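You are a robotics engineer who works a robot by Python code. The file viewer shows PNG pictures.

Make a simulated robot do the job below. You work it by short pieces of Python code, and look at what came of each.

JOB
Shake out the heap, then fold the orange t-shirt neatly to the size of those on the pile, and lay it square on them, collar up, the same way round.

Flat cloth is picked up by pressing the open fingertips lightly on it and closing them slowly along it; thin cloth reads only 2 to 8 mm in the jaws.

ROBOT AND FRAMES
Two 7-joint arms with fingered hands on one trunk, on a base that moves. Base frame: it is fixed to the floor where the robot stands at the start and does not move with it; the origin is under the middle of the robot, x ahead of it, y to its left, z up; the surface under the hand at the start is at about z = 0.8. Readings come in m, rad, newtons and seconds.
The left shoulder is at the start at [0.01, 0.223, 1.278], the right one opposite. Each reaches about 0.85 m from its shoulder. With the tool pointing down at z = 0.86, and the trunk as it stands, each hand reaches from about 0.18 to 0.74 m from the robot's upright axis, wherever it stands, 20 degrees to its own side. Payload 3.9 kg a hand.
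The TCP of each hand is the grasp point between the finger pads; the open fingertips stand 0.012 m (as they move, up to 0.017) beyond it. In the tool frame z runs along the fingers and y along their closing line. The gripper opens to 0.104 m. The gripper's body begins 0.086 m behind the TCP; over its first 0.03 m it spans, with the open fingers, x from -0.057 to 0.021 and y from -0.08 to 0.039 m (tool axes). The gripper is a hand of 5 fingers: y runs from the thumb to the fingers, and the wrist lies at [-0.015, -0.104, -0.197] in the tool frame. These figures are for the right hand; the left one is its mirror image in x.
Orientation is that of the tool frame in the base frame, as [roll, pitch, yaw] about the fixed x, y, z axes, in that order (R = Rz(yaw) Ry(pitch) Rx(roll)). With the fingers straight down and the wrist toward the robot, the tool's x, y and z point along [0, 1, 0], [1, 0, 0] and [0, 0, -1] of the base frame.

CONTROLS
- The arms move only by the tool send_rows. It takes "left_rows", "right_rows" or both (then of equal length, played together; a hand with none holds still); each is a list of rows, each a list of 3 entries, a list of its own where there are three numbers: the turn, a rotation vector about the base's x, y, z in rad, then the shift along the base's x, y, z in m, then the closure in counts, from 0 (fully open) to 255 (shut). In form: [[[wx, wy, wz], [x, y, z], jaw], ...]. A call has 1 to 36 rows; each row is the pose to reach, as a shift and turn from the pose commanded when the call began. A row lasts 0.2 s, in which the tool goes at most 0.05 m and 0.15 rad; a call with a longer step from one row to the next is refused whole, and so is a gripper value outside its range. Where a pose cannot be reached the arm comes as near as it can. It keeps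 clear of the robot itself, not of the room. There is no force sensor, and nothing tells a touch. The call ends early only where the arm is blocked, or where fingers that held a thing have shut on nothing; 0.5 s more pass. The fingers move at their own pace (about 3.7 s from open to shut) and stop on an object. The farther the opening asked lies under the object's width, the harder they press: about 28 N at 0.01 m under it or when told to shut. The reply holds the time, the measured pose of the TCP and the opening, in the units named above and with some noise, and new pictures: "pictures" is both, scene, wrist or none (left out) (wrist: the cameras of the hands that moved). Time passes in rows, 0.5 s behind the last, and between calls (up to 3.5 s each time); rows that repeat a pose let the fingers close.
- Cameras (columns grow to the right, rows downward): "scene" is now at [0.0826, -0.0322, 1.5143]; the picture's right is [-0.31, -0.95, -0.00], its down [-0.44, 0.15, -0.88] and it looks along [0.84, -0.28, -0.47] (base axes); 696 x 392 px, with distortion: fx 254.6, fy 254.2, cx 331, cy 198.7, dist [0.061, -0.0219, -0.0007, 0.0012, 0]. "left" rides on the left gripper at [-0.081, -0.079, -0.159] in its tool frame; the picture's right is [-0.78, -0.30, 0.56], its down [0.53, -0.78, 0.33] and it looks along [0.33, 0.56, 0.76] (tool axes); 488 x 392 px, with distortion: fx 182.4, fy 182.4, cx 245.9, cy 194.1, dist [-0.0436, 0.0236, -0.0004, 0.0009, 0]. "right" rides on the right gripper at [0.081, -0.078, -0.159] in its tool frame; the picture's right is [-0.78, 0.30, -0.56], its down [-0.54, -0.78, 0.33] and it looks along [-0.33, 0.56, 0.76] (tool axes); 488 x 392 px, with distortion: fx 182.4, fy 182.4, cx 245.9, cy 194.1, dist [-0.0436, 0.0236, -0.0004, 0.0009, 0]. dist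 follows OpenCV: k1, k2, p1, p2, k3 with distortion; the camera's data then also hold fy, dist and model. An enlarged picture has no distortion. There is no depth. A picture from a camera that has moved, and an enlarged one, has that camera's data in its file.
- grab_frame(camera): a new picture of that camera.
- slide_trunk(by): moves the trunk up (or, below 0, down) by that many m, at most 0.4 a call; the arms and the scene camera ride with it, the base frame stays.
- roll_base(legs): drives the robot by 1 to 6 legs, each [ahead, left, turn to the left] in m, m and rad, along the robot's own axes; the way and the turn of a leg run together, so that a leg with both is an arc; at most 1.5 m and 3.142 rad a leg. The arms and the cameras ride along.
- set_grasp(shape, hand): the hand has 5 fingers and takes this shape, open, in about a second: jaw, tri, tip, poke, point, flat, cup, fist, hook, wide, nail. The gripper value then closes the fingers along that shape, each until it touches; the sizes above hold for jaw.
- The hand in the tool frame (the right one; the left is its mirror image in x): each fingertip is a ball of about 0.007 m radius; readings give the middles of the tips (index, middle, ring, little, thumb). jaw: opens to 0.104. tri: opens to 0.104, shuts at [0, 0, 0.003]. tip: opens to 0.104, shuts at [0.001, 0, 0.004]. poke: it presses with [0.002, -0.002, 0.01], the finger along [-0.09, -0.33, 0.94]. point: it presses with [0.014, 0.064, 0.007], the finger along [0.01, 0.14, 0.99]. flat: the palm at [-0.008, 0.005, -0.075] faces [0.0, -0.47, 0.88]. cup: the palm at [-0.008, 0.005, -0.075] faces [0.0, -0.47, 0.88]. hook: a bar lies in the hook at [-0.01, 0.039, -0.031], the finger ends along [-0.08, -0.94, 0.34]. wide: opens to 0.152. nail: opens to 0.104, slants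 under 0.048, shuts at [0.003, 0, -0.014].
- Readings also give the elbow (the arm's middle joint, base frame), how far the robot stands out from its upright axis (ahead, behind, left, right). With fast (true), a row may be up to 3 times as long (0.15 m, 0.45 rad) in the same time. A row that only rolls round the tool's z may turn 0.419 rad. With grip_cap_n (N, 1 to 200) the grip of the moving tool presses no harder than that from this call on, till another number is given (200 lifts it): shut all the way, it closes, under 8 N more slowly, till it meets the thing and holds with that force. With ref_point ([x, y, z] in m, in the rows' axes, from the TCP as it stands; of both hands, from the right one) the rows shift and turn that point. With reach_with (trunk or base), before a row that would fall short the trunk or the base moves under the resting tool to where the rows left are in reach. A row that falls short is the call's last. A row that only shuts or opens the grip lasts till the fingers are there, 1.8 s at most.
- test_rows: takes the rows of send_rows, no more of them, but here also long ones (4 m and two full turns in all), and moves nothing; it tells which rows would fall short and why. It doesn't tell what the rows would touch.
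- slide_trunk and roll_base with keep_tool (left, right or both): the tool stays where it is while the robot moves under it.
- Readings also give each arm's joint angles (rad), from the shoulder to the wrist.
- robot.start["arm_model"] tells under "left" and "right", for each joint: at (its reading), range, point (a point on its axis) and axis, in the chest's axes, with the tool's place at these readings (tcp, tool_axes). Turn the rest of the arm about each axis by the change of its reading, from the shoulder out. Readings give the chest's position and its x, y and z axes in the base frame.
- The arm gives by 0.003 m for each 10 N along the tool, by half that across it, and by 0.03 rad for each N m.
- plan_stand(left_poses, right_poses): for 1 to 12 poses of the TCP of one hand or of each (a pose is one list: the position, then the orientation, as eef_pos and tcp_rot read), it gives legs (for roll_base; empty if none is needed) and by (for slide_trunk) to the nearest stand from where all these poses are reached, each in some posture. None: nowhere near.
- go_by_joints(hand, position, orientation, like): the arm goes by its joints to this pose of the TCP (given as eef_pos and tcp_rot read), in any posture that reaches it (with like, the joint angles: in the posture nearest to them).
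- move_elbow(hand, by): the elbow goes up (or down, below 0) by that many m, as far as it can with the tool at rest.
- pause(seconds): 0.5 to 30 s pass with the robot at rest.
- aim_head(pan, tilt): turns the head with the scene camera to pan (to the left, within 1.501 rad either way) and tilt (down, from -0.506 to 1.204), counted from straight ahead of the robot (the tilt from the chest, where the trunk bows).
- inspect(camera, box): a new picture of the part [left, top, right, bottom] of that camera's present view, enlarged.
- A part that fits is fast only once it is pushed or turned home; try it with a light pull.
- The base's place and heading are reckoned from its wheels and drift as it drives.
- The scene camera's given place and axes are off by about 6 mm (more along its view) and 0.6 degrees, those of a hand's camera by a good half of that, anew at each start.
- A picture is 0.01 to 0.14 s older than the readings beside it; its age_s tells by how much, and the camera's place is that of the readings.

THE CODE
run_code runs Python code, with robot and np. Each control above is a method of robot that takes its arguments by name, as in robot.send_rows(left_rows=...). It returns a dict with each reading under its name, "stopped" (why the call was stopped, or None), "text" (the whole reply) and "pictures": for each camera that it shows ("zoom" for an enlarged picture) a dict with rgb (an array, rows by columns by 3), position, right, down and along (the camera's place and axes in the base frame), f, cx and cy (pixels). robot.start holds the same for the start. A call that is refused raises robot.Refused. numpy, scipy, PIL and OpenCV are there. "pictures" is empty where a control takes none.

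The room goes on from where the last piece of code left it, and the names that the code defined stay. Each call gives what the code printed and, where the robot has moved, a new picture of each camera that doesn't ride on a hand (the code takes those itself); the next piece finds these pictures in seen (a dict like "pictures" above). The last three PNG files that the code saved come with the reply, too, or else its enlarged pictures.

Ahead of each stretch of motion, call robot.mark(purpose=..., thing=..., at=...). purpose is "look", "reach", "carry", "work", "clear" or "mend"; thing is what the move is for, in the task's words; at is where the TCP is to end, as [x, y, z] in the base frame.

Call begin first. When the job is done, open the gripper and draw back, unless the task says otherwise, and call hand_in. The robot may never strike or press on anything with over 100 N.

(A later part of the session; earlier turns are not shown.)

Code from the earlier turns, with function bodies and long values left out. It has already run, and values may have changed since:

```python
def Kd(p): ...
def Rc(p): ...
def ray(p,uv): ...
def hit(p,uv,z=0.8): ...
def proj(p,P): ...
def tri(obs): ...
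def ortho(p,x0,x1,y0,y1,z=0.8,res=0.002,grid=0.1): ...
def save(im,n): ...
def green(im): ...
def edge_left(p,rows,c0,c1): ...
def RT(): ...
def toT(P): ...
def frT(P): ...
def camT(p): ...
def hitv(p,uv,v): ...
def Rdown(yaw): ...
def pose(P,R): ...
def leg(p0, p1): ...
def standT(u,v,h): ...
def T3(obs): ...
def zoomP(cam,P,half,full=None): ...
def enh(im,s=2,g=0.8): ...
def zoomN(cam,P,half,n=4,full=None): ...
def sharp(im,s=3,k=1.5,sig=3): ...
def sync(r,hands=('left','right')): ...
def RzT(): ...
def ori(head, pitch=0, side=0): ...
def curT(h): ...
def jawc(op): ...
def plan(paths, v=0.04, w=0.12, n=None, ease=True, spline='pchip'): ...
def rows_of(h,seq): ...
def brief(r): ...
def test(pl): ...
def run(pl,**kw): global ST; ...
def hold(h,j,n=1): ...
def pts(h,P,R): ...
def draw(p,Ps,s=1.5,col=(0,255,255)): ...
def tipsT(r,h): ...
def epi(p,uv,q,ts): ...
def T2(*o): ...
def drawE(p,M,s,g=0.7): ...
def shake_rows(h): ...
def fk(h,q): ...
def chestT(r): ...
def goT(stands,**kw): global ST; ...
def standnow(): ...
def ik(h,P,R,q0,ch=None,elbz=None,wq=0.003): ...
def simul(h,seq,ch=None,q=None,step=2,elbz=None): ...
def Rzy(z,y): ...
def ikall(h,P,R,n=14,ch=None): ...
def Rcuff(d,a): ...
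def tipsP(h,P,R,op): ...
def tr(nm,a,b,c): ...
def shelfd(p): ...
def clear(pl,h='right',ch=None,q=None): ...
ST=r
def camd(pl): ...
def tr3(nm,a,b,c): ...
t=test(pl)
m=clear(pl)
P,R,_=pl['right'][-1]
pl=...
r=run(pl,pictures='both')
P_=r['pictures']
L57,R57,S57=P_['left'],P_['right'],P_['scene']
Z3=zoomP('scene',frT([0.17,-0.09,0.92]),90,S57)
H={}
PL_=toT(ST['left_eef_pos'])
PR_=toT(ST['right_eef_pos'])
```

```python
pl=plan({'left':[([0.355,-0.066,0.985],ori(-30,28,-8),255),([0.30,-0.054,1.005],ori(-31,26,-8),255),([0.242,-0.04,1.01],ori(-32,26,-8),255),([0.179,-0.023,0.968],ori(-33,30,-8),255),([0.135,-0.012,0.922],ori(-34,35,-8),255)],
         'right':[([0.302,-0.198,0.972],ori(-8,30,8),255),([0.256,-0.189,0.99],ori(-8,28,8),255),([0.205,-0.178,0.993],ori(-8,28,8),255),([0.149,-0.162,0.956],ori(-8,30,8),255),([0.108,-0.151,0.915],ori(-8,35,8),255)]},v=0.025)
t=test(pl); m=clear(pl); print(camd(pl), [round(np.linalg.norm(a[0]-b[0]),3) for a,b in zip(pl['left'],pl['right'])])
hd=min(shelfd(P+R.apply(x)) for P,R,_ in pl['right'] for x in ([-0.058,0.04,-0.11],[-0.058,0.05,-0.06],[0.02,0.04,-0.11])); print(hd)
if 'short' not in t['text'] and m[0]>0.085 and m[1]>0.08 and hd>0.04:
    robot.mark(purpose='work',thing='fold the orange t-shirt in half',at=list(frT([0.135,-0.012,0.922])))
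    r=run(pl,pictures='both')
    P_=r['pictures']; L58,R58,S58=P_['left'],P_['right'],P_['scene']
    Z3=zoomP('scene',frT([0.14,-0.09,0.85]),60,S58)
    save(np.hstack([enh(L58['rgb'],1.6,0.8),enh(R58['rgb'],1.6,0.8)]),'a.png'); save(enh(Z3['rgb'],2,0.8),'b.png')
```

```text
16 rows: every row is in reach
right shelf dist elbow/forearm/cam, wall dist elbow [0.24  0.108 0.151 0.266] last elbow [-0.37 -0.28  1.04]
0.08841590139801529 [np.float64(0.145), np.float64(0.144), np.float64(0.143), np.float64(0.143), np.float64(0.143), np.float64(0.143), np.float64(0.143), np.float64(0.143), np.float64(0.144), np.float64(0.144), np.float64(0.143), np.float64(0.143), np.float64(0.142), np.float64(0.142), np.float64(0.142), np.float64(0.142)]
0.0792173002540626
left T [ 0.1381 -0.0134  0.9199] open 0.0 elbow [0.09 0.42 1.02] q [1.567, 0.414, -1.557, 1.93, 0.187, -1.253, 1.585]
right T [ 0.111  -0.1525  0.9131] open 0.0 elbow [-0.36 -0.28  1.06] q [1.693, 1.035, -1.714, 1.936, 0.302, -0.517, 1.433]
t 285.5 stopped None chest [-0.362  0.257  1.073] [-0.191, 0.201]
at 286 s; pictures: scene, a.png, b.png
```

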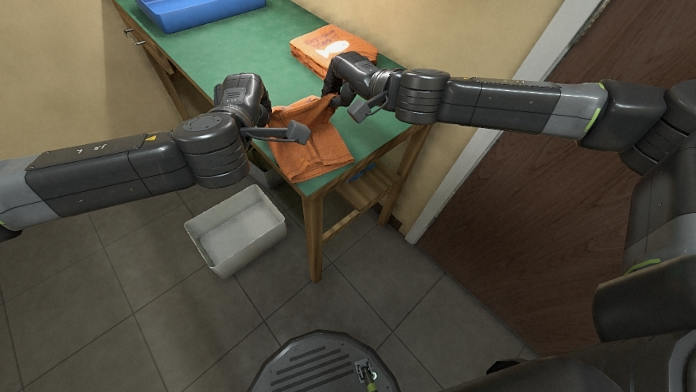

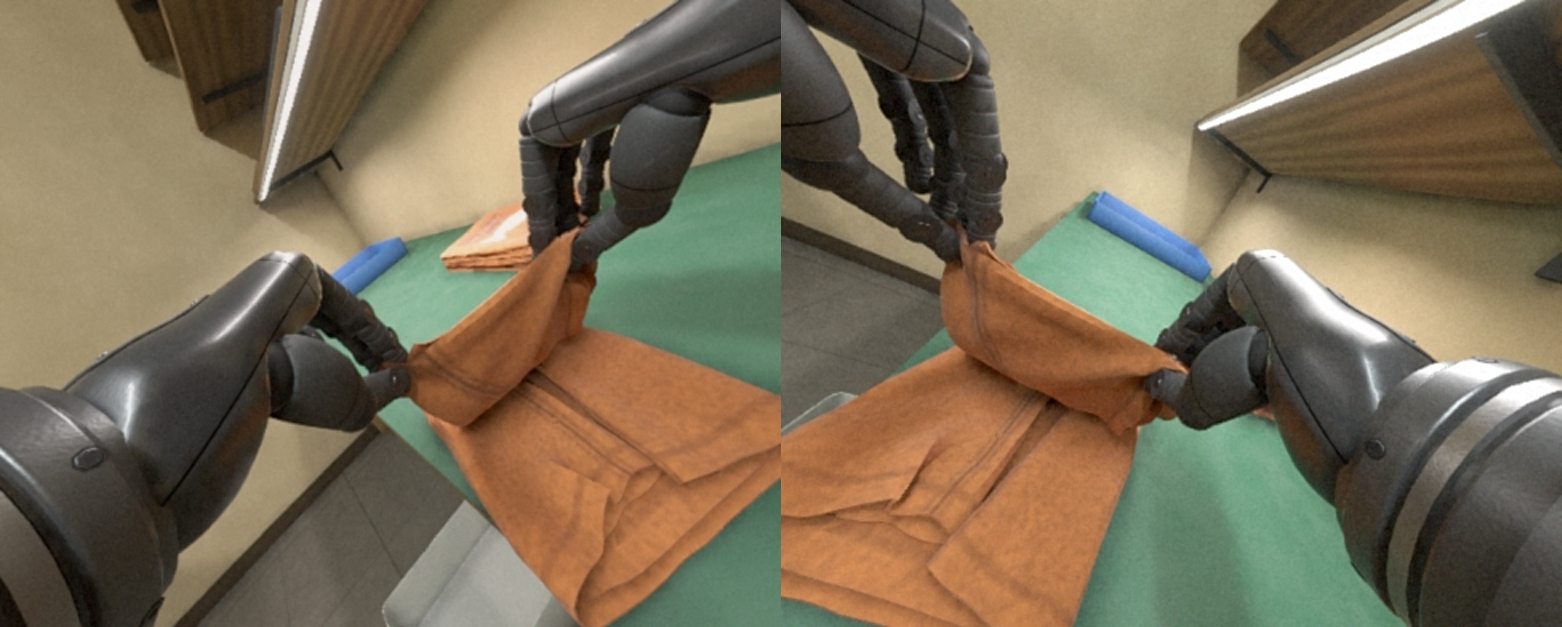

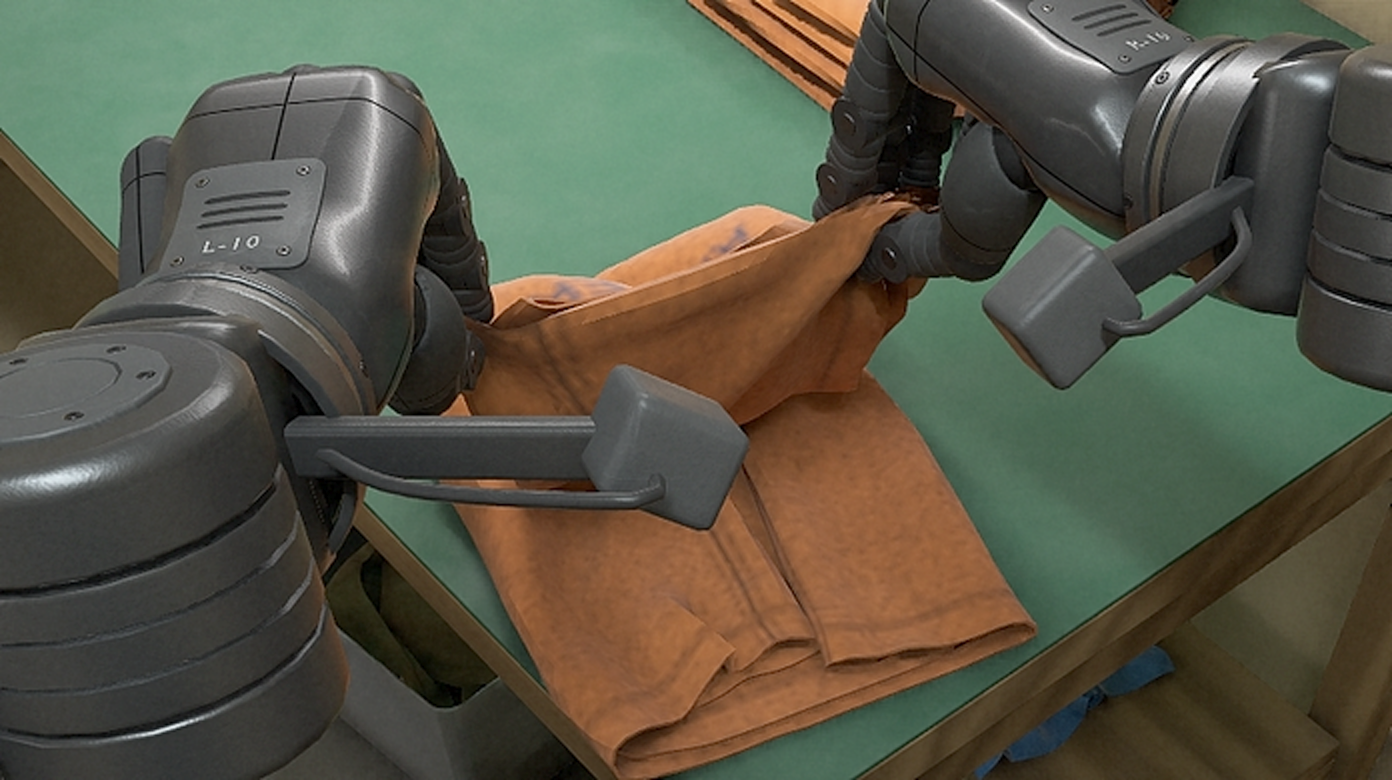

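```python
pl=plan({'left':[([0.095,-0.002,0.875],ori(-35,43,-7),255),([0.057,0.008,0.836],ori(-36,50,-5),255)],
         'right':[([0.073,-0.141,0.872],ori(-8,43,7),255),([0.036,-0.132,0.836],ori(-8,50,5),255)]},v=0.02)
t=test(pl); print(camd(pl))
if 'short' not in t['text']:
    robot.mark(purpose='work',thing='fold the orange t-shirt in half',at=list(frT([0.057,0.008,0.836])))
    r=run(pl,pictures='both')
    P_=r['pictures']; L59,R59,S59=P_['left'],P_['right'],P_['scene']
    Z3=zoomP('scene',frT([0.13,-0.09,0.82]),46,S59)
    Za=zoomP('left',frT([0.11,-0.08,0.83]),80,L59); Zb=zoomP('right',frT([0.11,-0.06,0.83]),80,R59)
    save(np.hstack([enh(Za['rgb'],1.6,0.8),enh(Zb['rgb'],1.6,0.8)]),'a.png'); save(enh(Z3['rgb'],2,0.9),'b.png')
    save(np.hstack([ortho(camT(Z3),-0.04,0.32,-0.28,0.08,zz,0.0006,0.05) for zz in (0.805,0.835)]),'c.png')
```

```text
8 rows: every row is in reach
0.0994927785708125
left T [0.0598 0.0066 0.8341] open 0.0 elbow [0.06 0.41 0.94] q [1.293, 0.353, -1.81, 2.032, -0.489, -1.487, 1.772]
right T [ 0.0388 -0.1328  0.8348] open 0.0 elbow [-0.43 -0.27  0.97] q [1.009, 1.148, -1.41, 2.1, -0.761, -0.665, 1.993]
t 291.3 stopped None chest [-0.363  0.257  1.074] [-0.191, 0.201]
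at 292 s; pictures: scene, a.png, b.png, c.png
```

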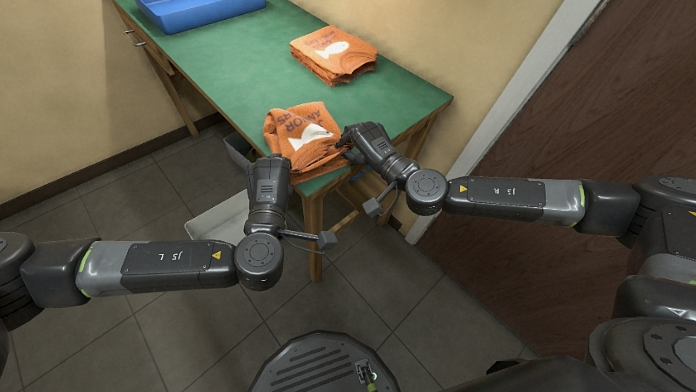

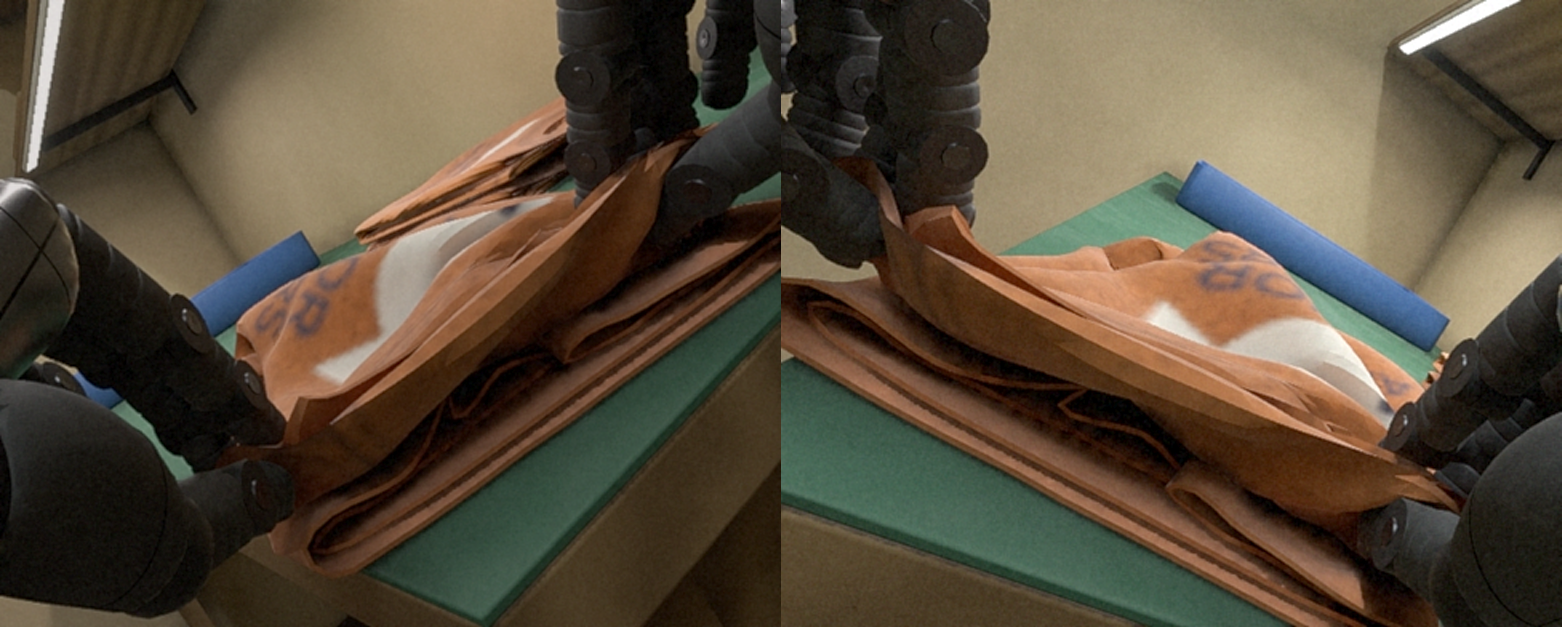

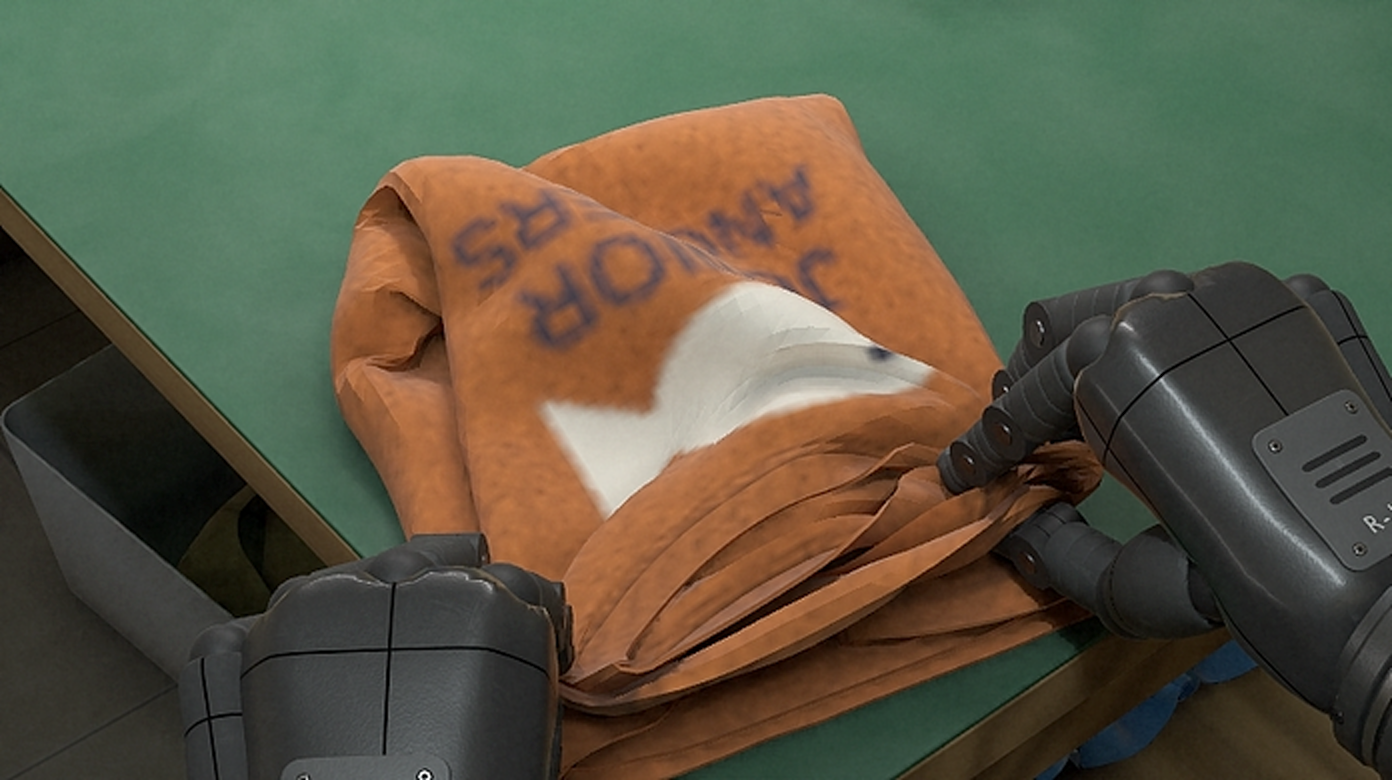

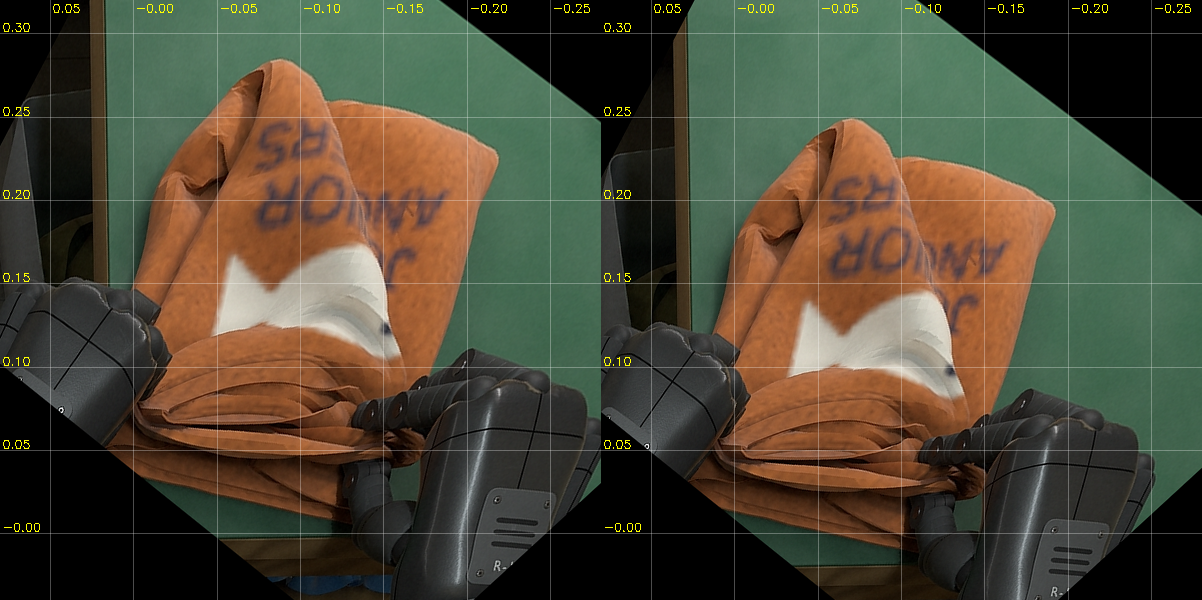

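```python
o1=jawc(0.02); o2=jawc(0.045)
pl=plan({'left':[([0.050,0.011,0.840],ori(-36,46,-5),o1),([0.030,0.022,0.845],ori(-34,38,-5),jawc(0.036)),([0.015,0.028,0.85],ori(-32,30,-5),o2)],
         'right':[([0.029,-0.131,0.840],ori(-8,46,5),o1),([0.005,-0.127,0.845],ori(-8,38,5),jawc(0.036)),([-0.012,-0.124,0.85],ori(-8,30,5),o2)]},v=0.006,ease=False)
t=test(pl); print(camd(pl))
for h in pl: print(h,np.array([tipsP(h,P,R,0.104*(1-j/255))[4] for P,R,j in pl[h]]).round(3))
if 'short' not in t['text']:
    robot.mark(purpose='clear',thing='shoulder corners of the orange t-shirt',at=list(frT([0.015,0.028,0.85])))
    r=run(pl,pictures='both')
    P_=r['pictures']; L60,R60,S60=P_['left'],P_['right'],P_['scene']
    Z3=zoomP('scene',frT([0.12,-0.09,0.82]),46,S60)
    Za=zoomP('left',frT([0.09,-0.08,0.82]),80,L60); Zb=zoomP('right',frT([0.09,-0.06,0.82]),80,R60)
    save(np.hstack([enh(Za['rgb'],1.6,0.8),enh(Zb['rgb'],1.6,0.8)]),'a.png'); save(enh(Z3['rgb'],2,0.9),'b.png')
    save(np.hstack([ortho(camT(Z3),-0.04,0.32,-0.28,0.08,zz,0.0006,0.05) for zz in (0.805,0.83)]),'c.png')
```

```text
9 rows: every row is in reach
0.088277483253223
left [[ 0.046  0.014  0.827]
 [ 0.039  0.018  0.826]
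 [ 0.033  0.022  0.826]
 [ 0.027  0.025  0.826]
 [ 0.02   0.029  0.827]
 [ 0.014  0.032  0.827]
 [ 0.008  0.035  0.829]
 [ 0.001  0.038  0.831]
 [-0.006  0.041  0.833]]
right [[ 0.025 -0.13   0.827]
 [ 0.016 -0.129  0.826]
 [ 0.009 -0.128  0.826]
 [ 0.001 -0.127  0.826]
 [-0.006 -0.125  0.827]
 [-0.014 -0.124  0.827]
 [-0.021 -0.123  0.829]
 [-0.028 -0.122  0.831]
 [-0.036 -0.12   0.833]]
left T [0.018  0.0268 0.8478] open 0.044 elbow [0.07 0.39 0.95] q [1.342, 0.293, -1.621, 2.187, 0.007, -1.7, 1.621]
right T [-0.0086 -0.1254  0.8476] open 0.0416 elbow [-0.45 -0.28  1.03] q [1.34, 1.281, -1.55, 2.299, 0.108, -0.691, 1.438]
t 297.6 stopped None chest [-0.363  0.257  1.073] [-0.191, 0.201]
at 298 s; pictures: scene, a.png, b.png, c.png
```

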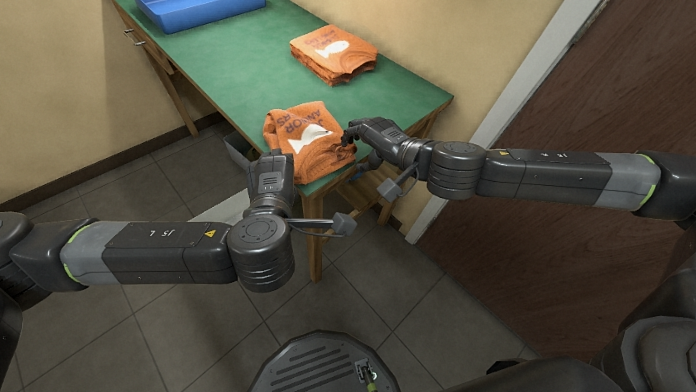

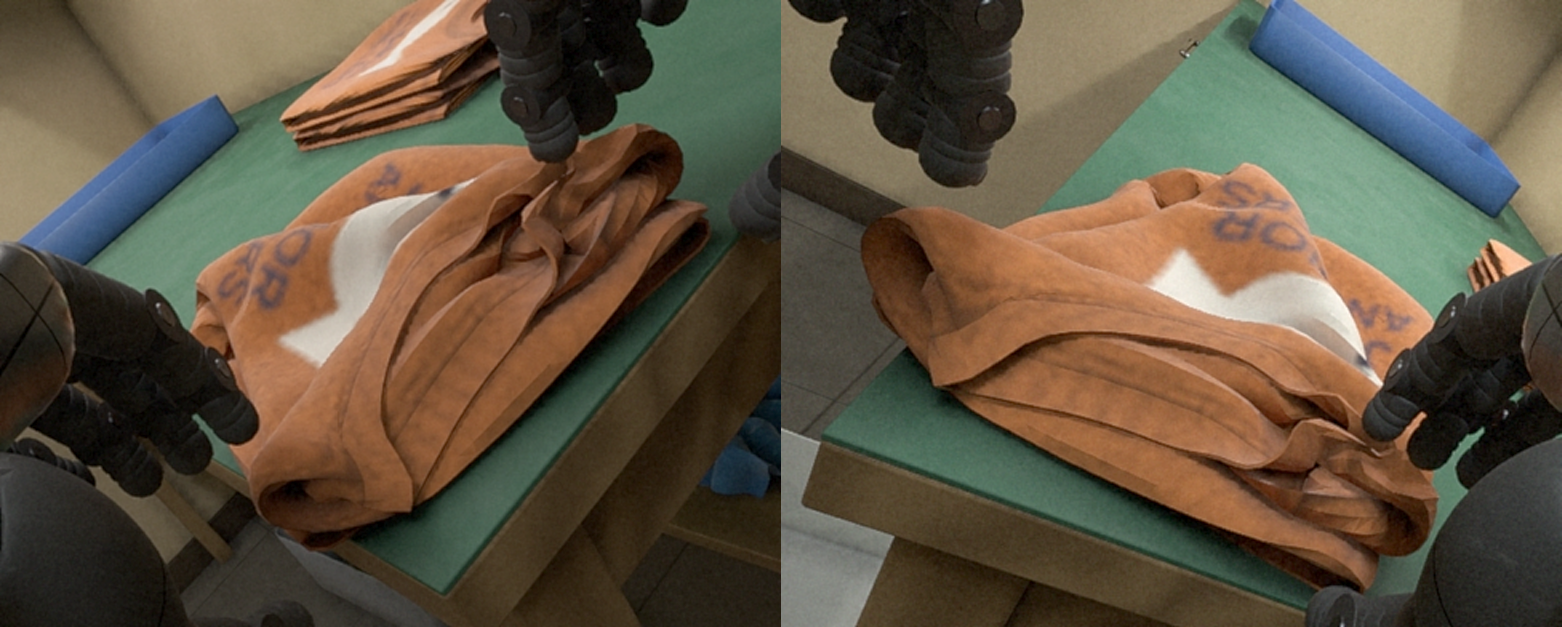

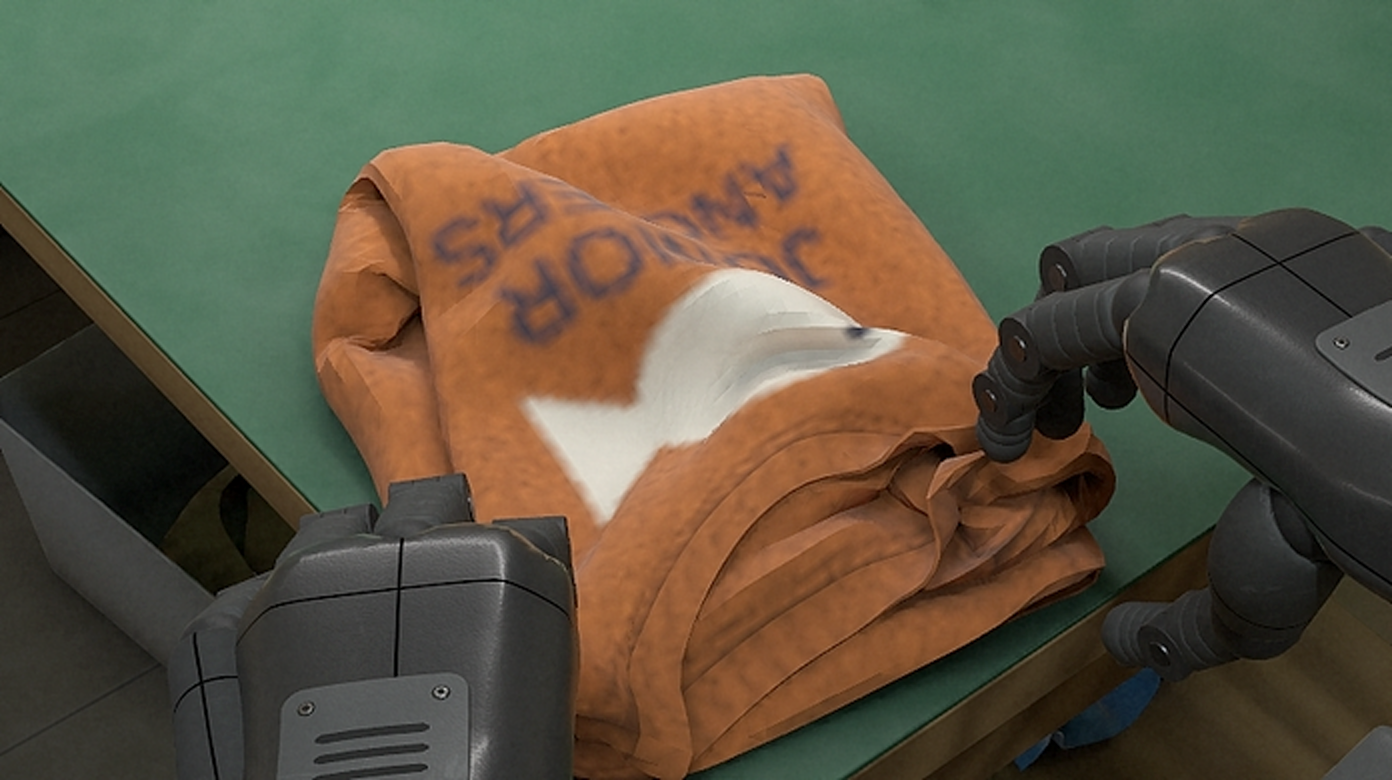

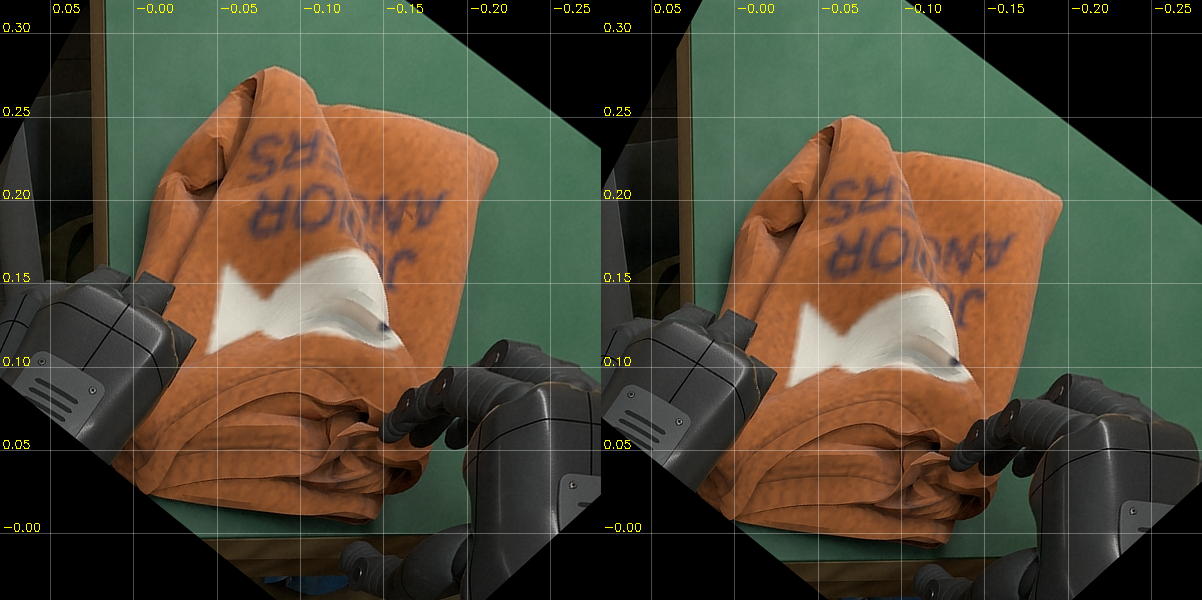

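```python
Za=zoomP('left',frT([0.025,-0.135,0.825]),32,L60); Zb=zoomP('right',frT([0.025,-0.135,0.825]),42,R60); Zc=zoomP('scene',frT([0.03,-0.13,0.82]),16,S60)
Zd=zoomP('left',frT([0.045,0.0,0.825]),42,L60); Ze=zoomP('right',frT([0.045,0.0,0.825]),36,R60)
save(np.hstack([enh(Za['rgb'],1.6,0.7),enh(Zb['rgb'],1.6,0.7)]),'a.png'); save(enh(Zc['rgb'],2,0.8),'b.png'); save(np.hstack([enh(Zd['rgb'],1.6,0.7),enh(Ze['rgb'],1.6,0.7)]),'c.png')
```

```text
at 298 s; pictures: a.png, b.png, c.png
```

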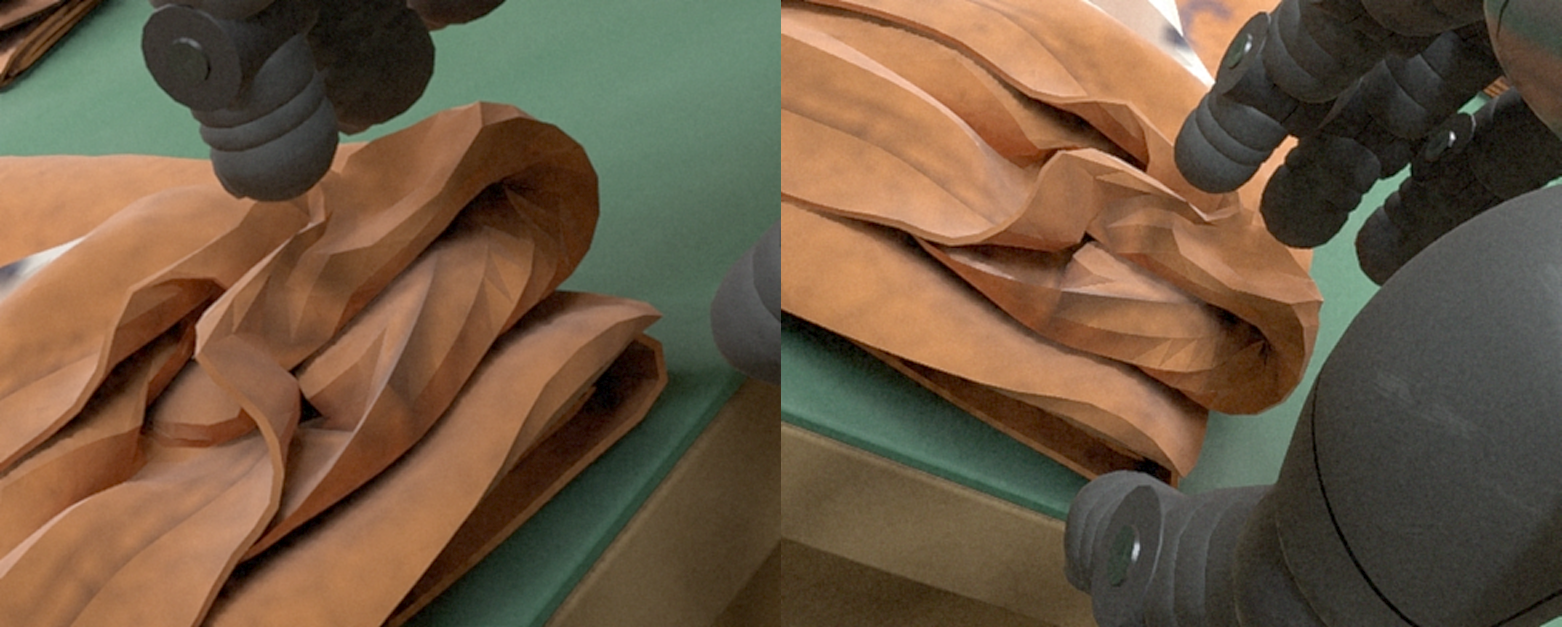

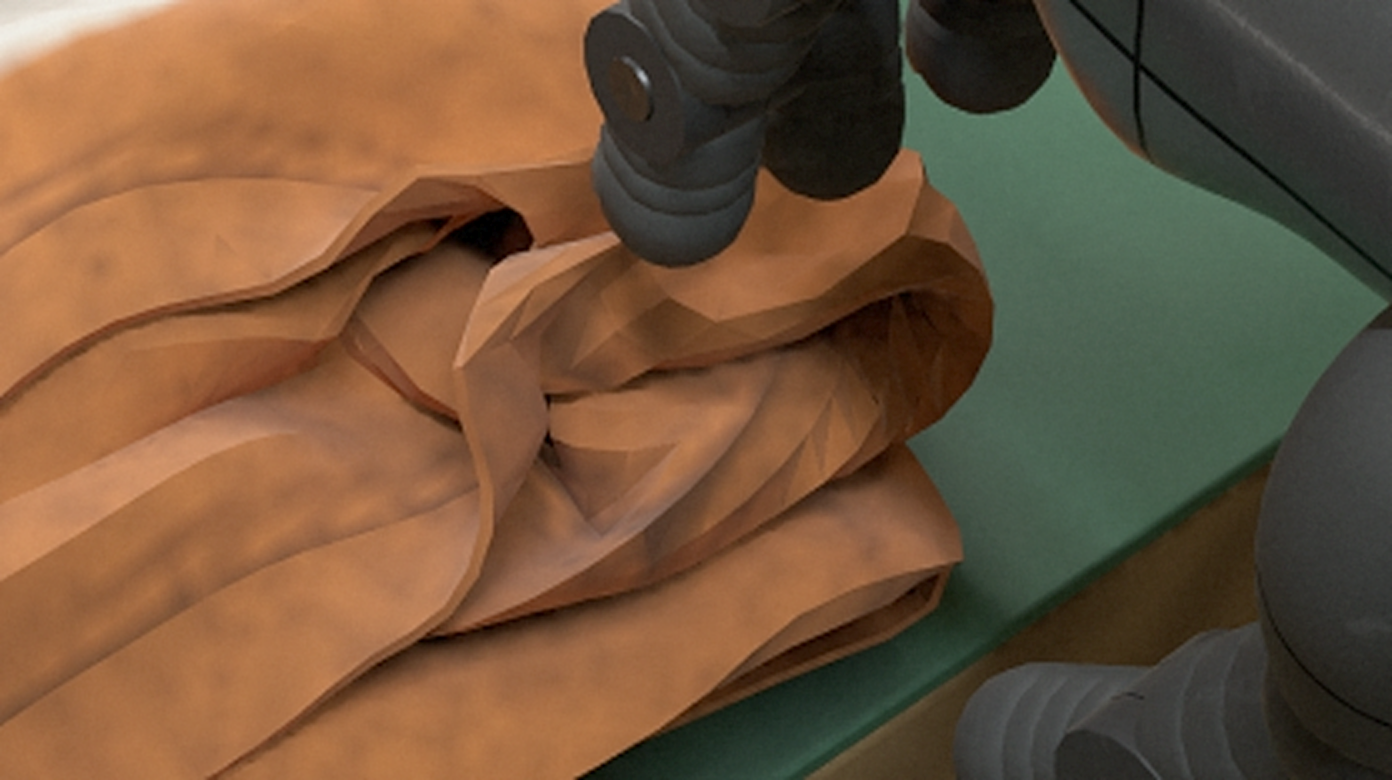

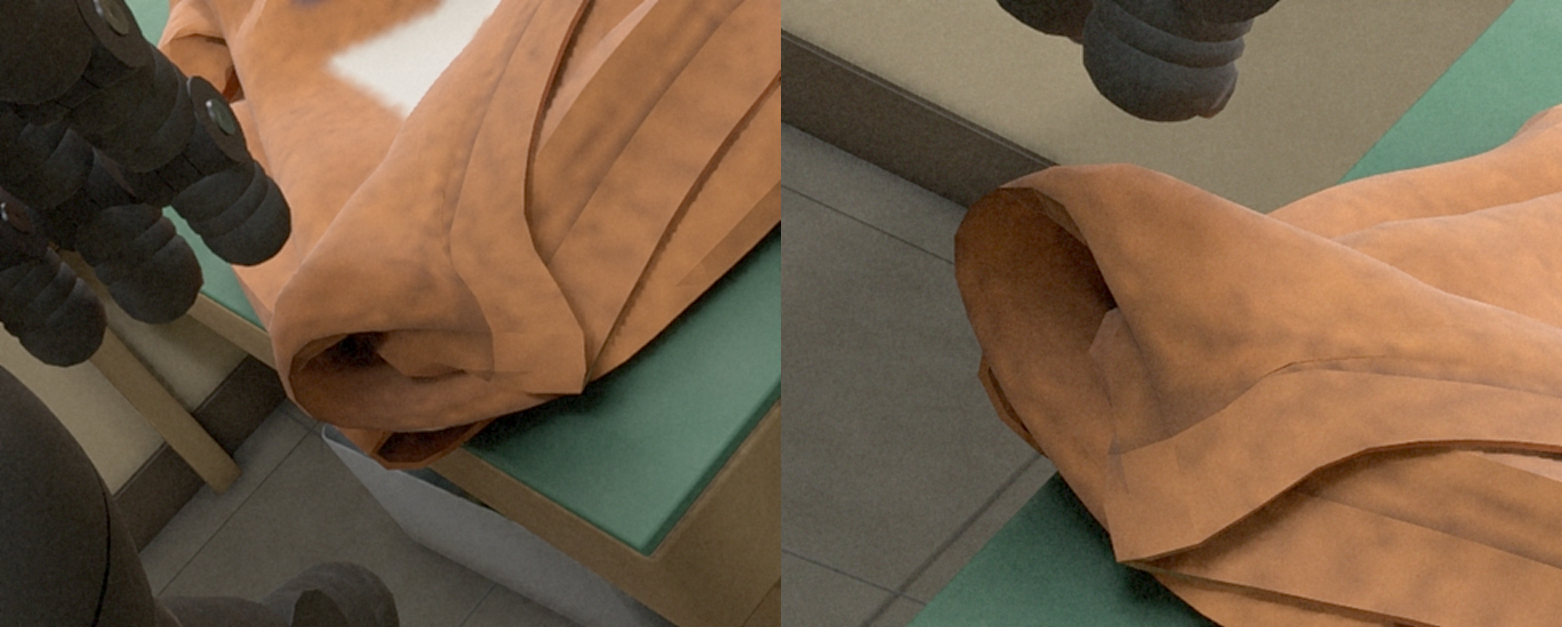

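```python
def trr(nm,*o):
    P,e=T2(*o); print(nm,P.round(3),e.round(3)); return P
a=lambda x,y:(Za,(x,y),1.6); b=lambda x,y:(Zb,(x-781,y),1.6); c=lambda x,y:(Zc,(x,y),2); d=lambda x,y:(Zd,(x,y),1.6); e=lambda x,y:(Ze,(x-781,y),1.6)
trr('R roll top',a(485,103),b(1322,298)); trr('  3',a(485,103),b(1322,298),c(920,152))
trr('R roll outer',a(598,200),b(1300,385)); trr('  3',a(598,200),b(1300,385),c(993,310))
trr('R inner apex',a(510,185),b(1268,345))
trr('cuff corner',a(662,318),b(1185,478)); trr('  3',a(662,318),b(1185,478),c(962,560))
trr('HPS R',a(197,355),b(1055,150))
trr('HPS L',d(585,392),e(1120,560))
trr('L inner',d(380,337),e(1115,310))
trr('L roll top',d(293,365),e(1005,188))
trr('L roll outer/bottom',d(305,420),e(957,275))
trr('hem L',d(385,468),e(980,368))
print(tipsT(ST,'left')); print(tipsT(ST,'right'))
```

```text
R roll top [ 0.006 -0.142  0.851] [0.001 0.001]
  3 [ 0.02  -0.152  0.844] [0.006 0.001 0.006]
R roll outer [ 0.003 -0.149  0.833] [0.003 0.003]
  3 [ 0.013 -0.155  0.828] [0.006 0.002 0.005]
R inner apex [ 0.005 -0.14   0.84 ] [0. 0.]
cuff corner [-0.011 -0.135  0.823] [0.001 0.001]
  3 [-0.003 -0.139  0.817] [0.004 0.001 0.005]
HPS R [ 0.018 -0.097  0.848] [0. 0.]
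HPS L [ 0.016 -0.009  0.809] [0.001 0.001]
L inner [0.038 0.005 0.828] [0. 0.]
L roll top [0.038 0.019 0.837] [0. 0.]
L roll outer/bottom [0.043 0.023 0.822] [0.002 0.002]
hem L [0.044 0.018 0.806] [0. 0.]
[[ 0.037   0.0071  0.8589]
 [ 0.0466  0.0208  0.8584]
 [ 0.0563  0.0355  0.859 ]
 [ 0.06    0.0503  0.8709]
 [-0.0032  0.0401  0.8301]]
[[ 0.0187 -0.1232  0.8587]
 [ 0.0182 -0.1396  0.8585]
 [ 0.0144 -0.1569  0.8604]
 [ 0.0082 -0.172   0.8712]
 [-0.0331 -0.1221  0.8299]]
at 298 s; pictures: none, as the robot has not moved
```

```python
PLs=np.array([0.050,0.011,0.831]); RLs=ori(-50,40,0); PRs=np.array([0.015,-0.145,0.837]); RRs=ori(35,40,0)
oL=jawc(0.036); oR=jawc(0.042)
print(tipsP('left',PLs,RLs,0.036)); print(tipsP('right',PRs,RRs,0.042))
pl=plan({'left':[([0.032,0.026,0.84],ori(-44,36,-2),jawc(0.04)),(PLs,RLs,oL)],
         'right':[([-0.004,-0.152,0.846],ori(22,36,2),oR),(PRs,RRs,oR)]},v=0.012)
t=test(pl); m=clear(pl); print(camd(pl)); simul('right',pl['right'],step=4); simul('left',pl['left'],step=4)
if 'short' not in t['text'] and m[3]>0.1:
    robot.mark(purpose='mend',thing='shoulder corners of the orange t-shirt',at=list(frT(PLs)))
    r=run(pl,pictures='both')
    P_=r['pictures']; L61,R61,S61=P_['left'],P_['right'],P_['scene']
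    Za=zoomP('left',frT(PLs),45,L61); Zb=zoomP('right',frT(PRs),45,R61); Zc=zoomP('scene',frT([0.03,-0.07,0.82]),30,S61)
    save(np.hstack([enh(Za['rgb'],1.6,0.7),enh(Zb['rgb'],1.6,0.7)]),'a.png'); save(enh(Zc['rgb'],2,0.8),'b.png')
```

```text
[[ 0.0594 -0.0095  0.844 ]
 [ 0.0724  0.0014  0.844 ]
 [ 0.0838  0.0143  0.8471]
 [ 0.0887  0.0302  0.8578]
 [ 0.0389  0.0242  0.8126]]
[[ 0.0312 -0.1263  0.8519]
 [ 0.041  -0.1402  0.8519]
 [ 0.0486 -0.1556  0.855 ]
 [ 0.0493 -0.1723  0.8657]
 [-0.001  -0.1562  0.8167]]
8 rows: every row is in reach
right shelf dist elbow/forearm/cam, wall dist elbow [0.472 0.336 0.357 0.262] last elbow [-0.43 -0.29  1.04]
0.10597133055089154
[-0.012 -0.13   0.85 ] err 0.0000 elb [-0.46 -0.28  1.03] [ 1.34  1.32 -1.55  2.27  0.1  -0.56  1.41]
[-0.004 -0.152  0.846] err 0.0000 elb [-0.46 -0.29  1.05] [ 1.61  1.33 -1.85  1.92  0.08  0.22  1.28]
[ 0.015 -0.145  0.837] err 0.0000 elb [-0.43 -0.29  1.04] [ 1.53  1.21 -1.8   1.72  0.11  0.5   1.17]
[0.016 0.028 0.849] err 0.0000 elb [0.07 0.39 0.95] [ 1.34  0.3  -1.63  2.19 -0.01 -1.69  1.62]
[0.032 0.026 0.84 ] err 0.0000 elb [0.08 0.43 0.96] [ 1.37  0.42 -1.72  2.19 -0.14 -1.43  1.6 ]
[0.05  0.011 0.831] err 0.0000 elb [0.08 0.44 0.96] [ 1.37  0.45 -1.76  2.11 -0.25 -1.25  1.62]
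left T [0.0523 0.0103 0.8293] open 0.0355 elbow [0.08 0.44 0.96] q [1.367, 0.452, -1.756, 2.103, -0.243, -1.248, 1.618]
right T [ 0.0177 -0.1459  0.835 ] open 0.0418 elbow [-0.42 -0.29  1.05] q [1.606, 1.196, -1.895, 1.716, 0.183, 0.496, 1.115]
t 299.7 stopped None chest [-0.363  0.257  1.073] [-0.191, 0.201]
at 300 s; pictures: scene, a.png, b.png
```

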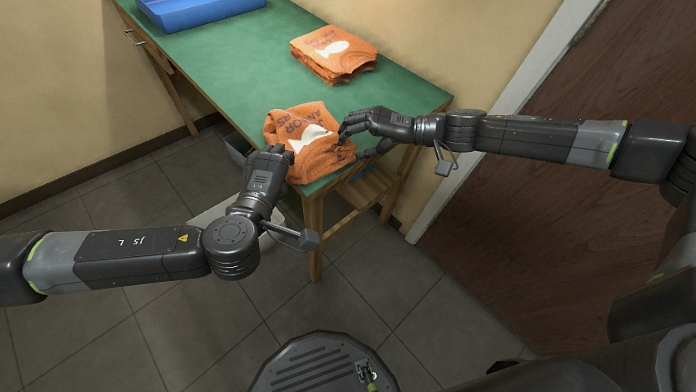

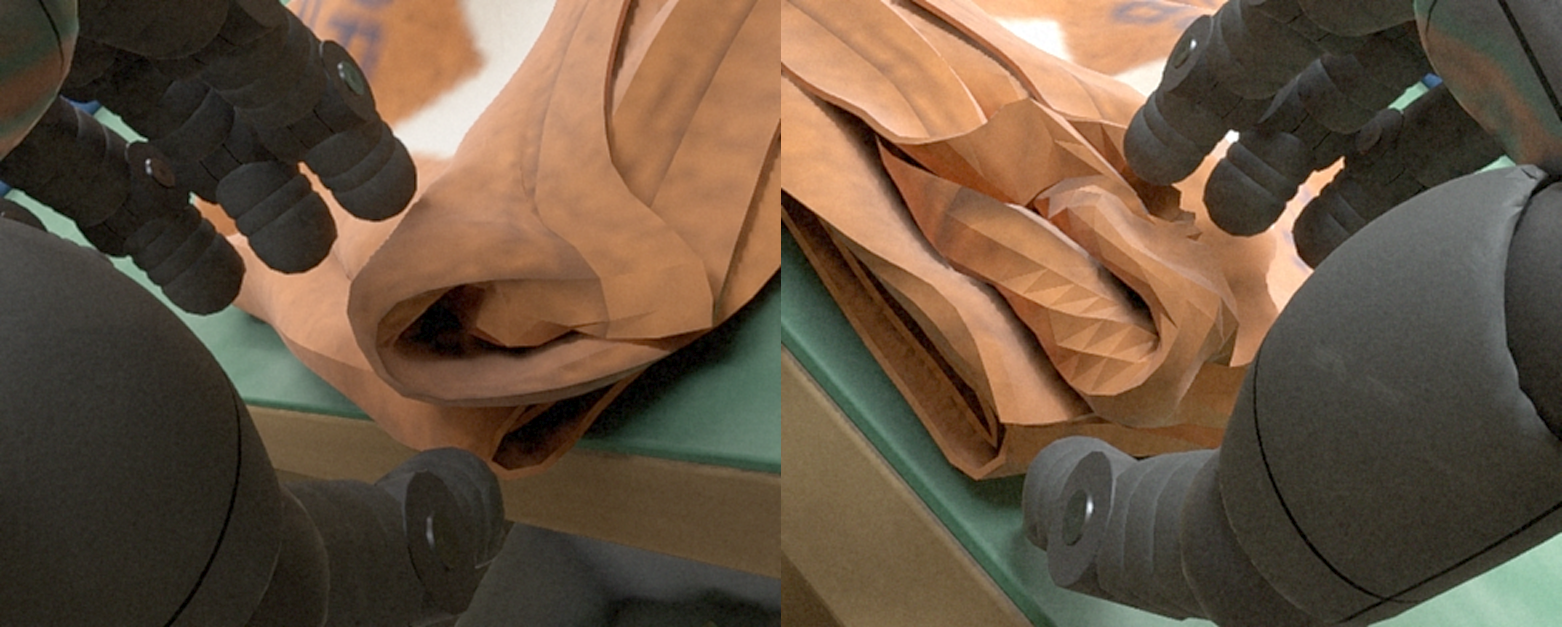

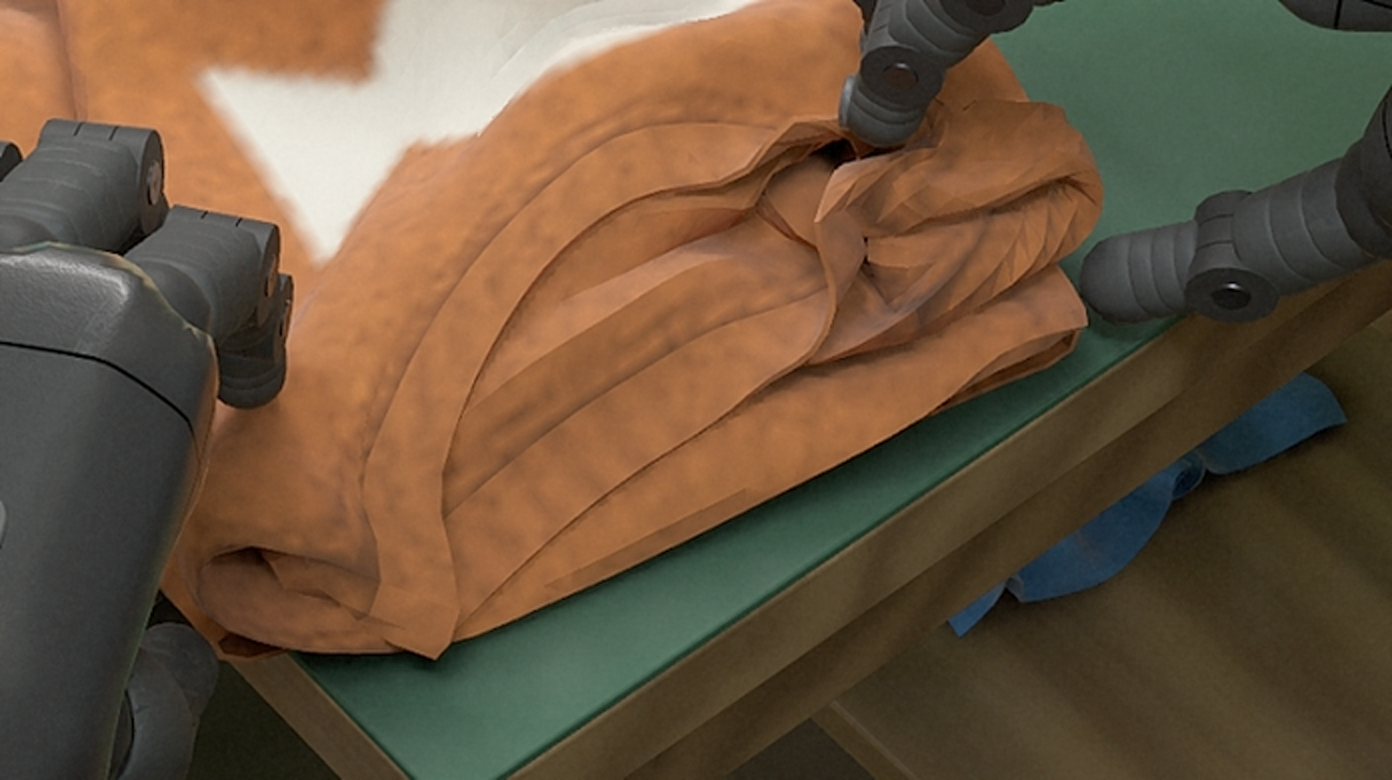

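```python
robot.mark(purpose='mend',thing='open the half fold of the orange t-shirt',at=list(frT([0.10,-0.002,0.90])))
PLs=np.array([0.049,0.013,0.833]); PRs=np.array([0.013,-0.147,0.841])
r=run({'left':[(PLs,RLs,jawc(0.03)),(PLs,RLs,255),(PLs,RLs,255)],'right':[(PRs,RRs,jawc(0.036)),(PRs,RRs,255),(PRs,RRs,255)]})
pl=plan({'left':[([0.065,0.012,0.862],ori(-48,38,0),255),([0.11,0.002,0.915],ori(-42,34,-3),255)],
         'right':[([0.027,-0.153,0.866],ori(32,38,0),255),([0.068,-0.166,0.912],ori(22,34,3),255)]},v=0.02)
r=run(pl,pictures='both')
P_=r['pictures']; L62,R62,S62=P_['left'],P_['right'],P_['scene']
Zc=zoomP('scene',frT([0.10,-0.08,0.86]),55,S62)
save(np.hstack([enh(L62['rgb'],1.6,0.7),enh(R62['rgb'],1.6,0.7)]),'a.png'); save(enh(Zc['rgb'],2,0.8),'b.png')
```

```text
left T [0.0518 0.012  0.8309] open 0.0 elbow [0.08 0.44 0.96] q [1.367, 0.456, -1.754, 2.112, -0.239, -1.253, 1.616]
right T [ 0.0158 -0.1481  0.8391] open 0.0 elbow [-0.42 -0.29  1.05] q [1.621, 1.206, -1.902, 1.719, 0.173, 0.501, 1.134]
t 302.8 stopped None chest [-0.362  0.257  1.073] [-0.191, 0.201]
left T [0.113  0.0008 0.913 ] open 0.0 elbow [0.09 0.44 1.02] q [1.578, 0.459, -1.581, 2.026, 0.206, -1.232, 1.511]
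right T [ 0.071  -0.1668  0.9099] open 0.0 elbow [-0.39 -0.28  1.11] q [2.051, 1.084, -2.176, 1.726, 0.021, 0.264, 1.616]
t 304.7 stopped None chest [-0.362  0.257  1.072] [-0.191, 0.201]
at 305 s; pictures: scene, a.png, b.png
```

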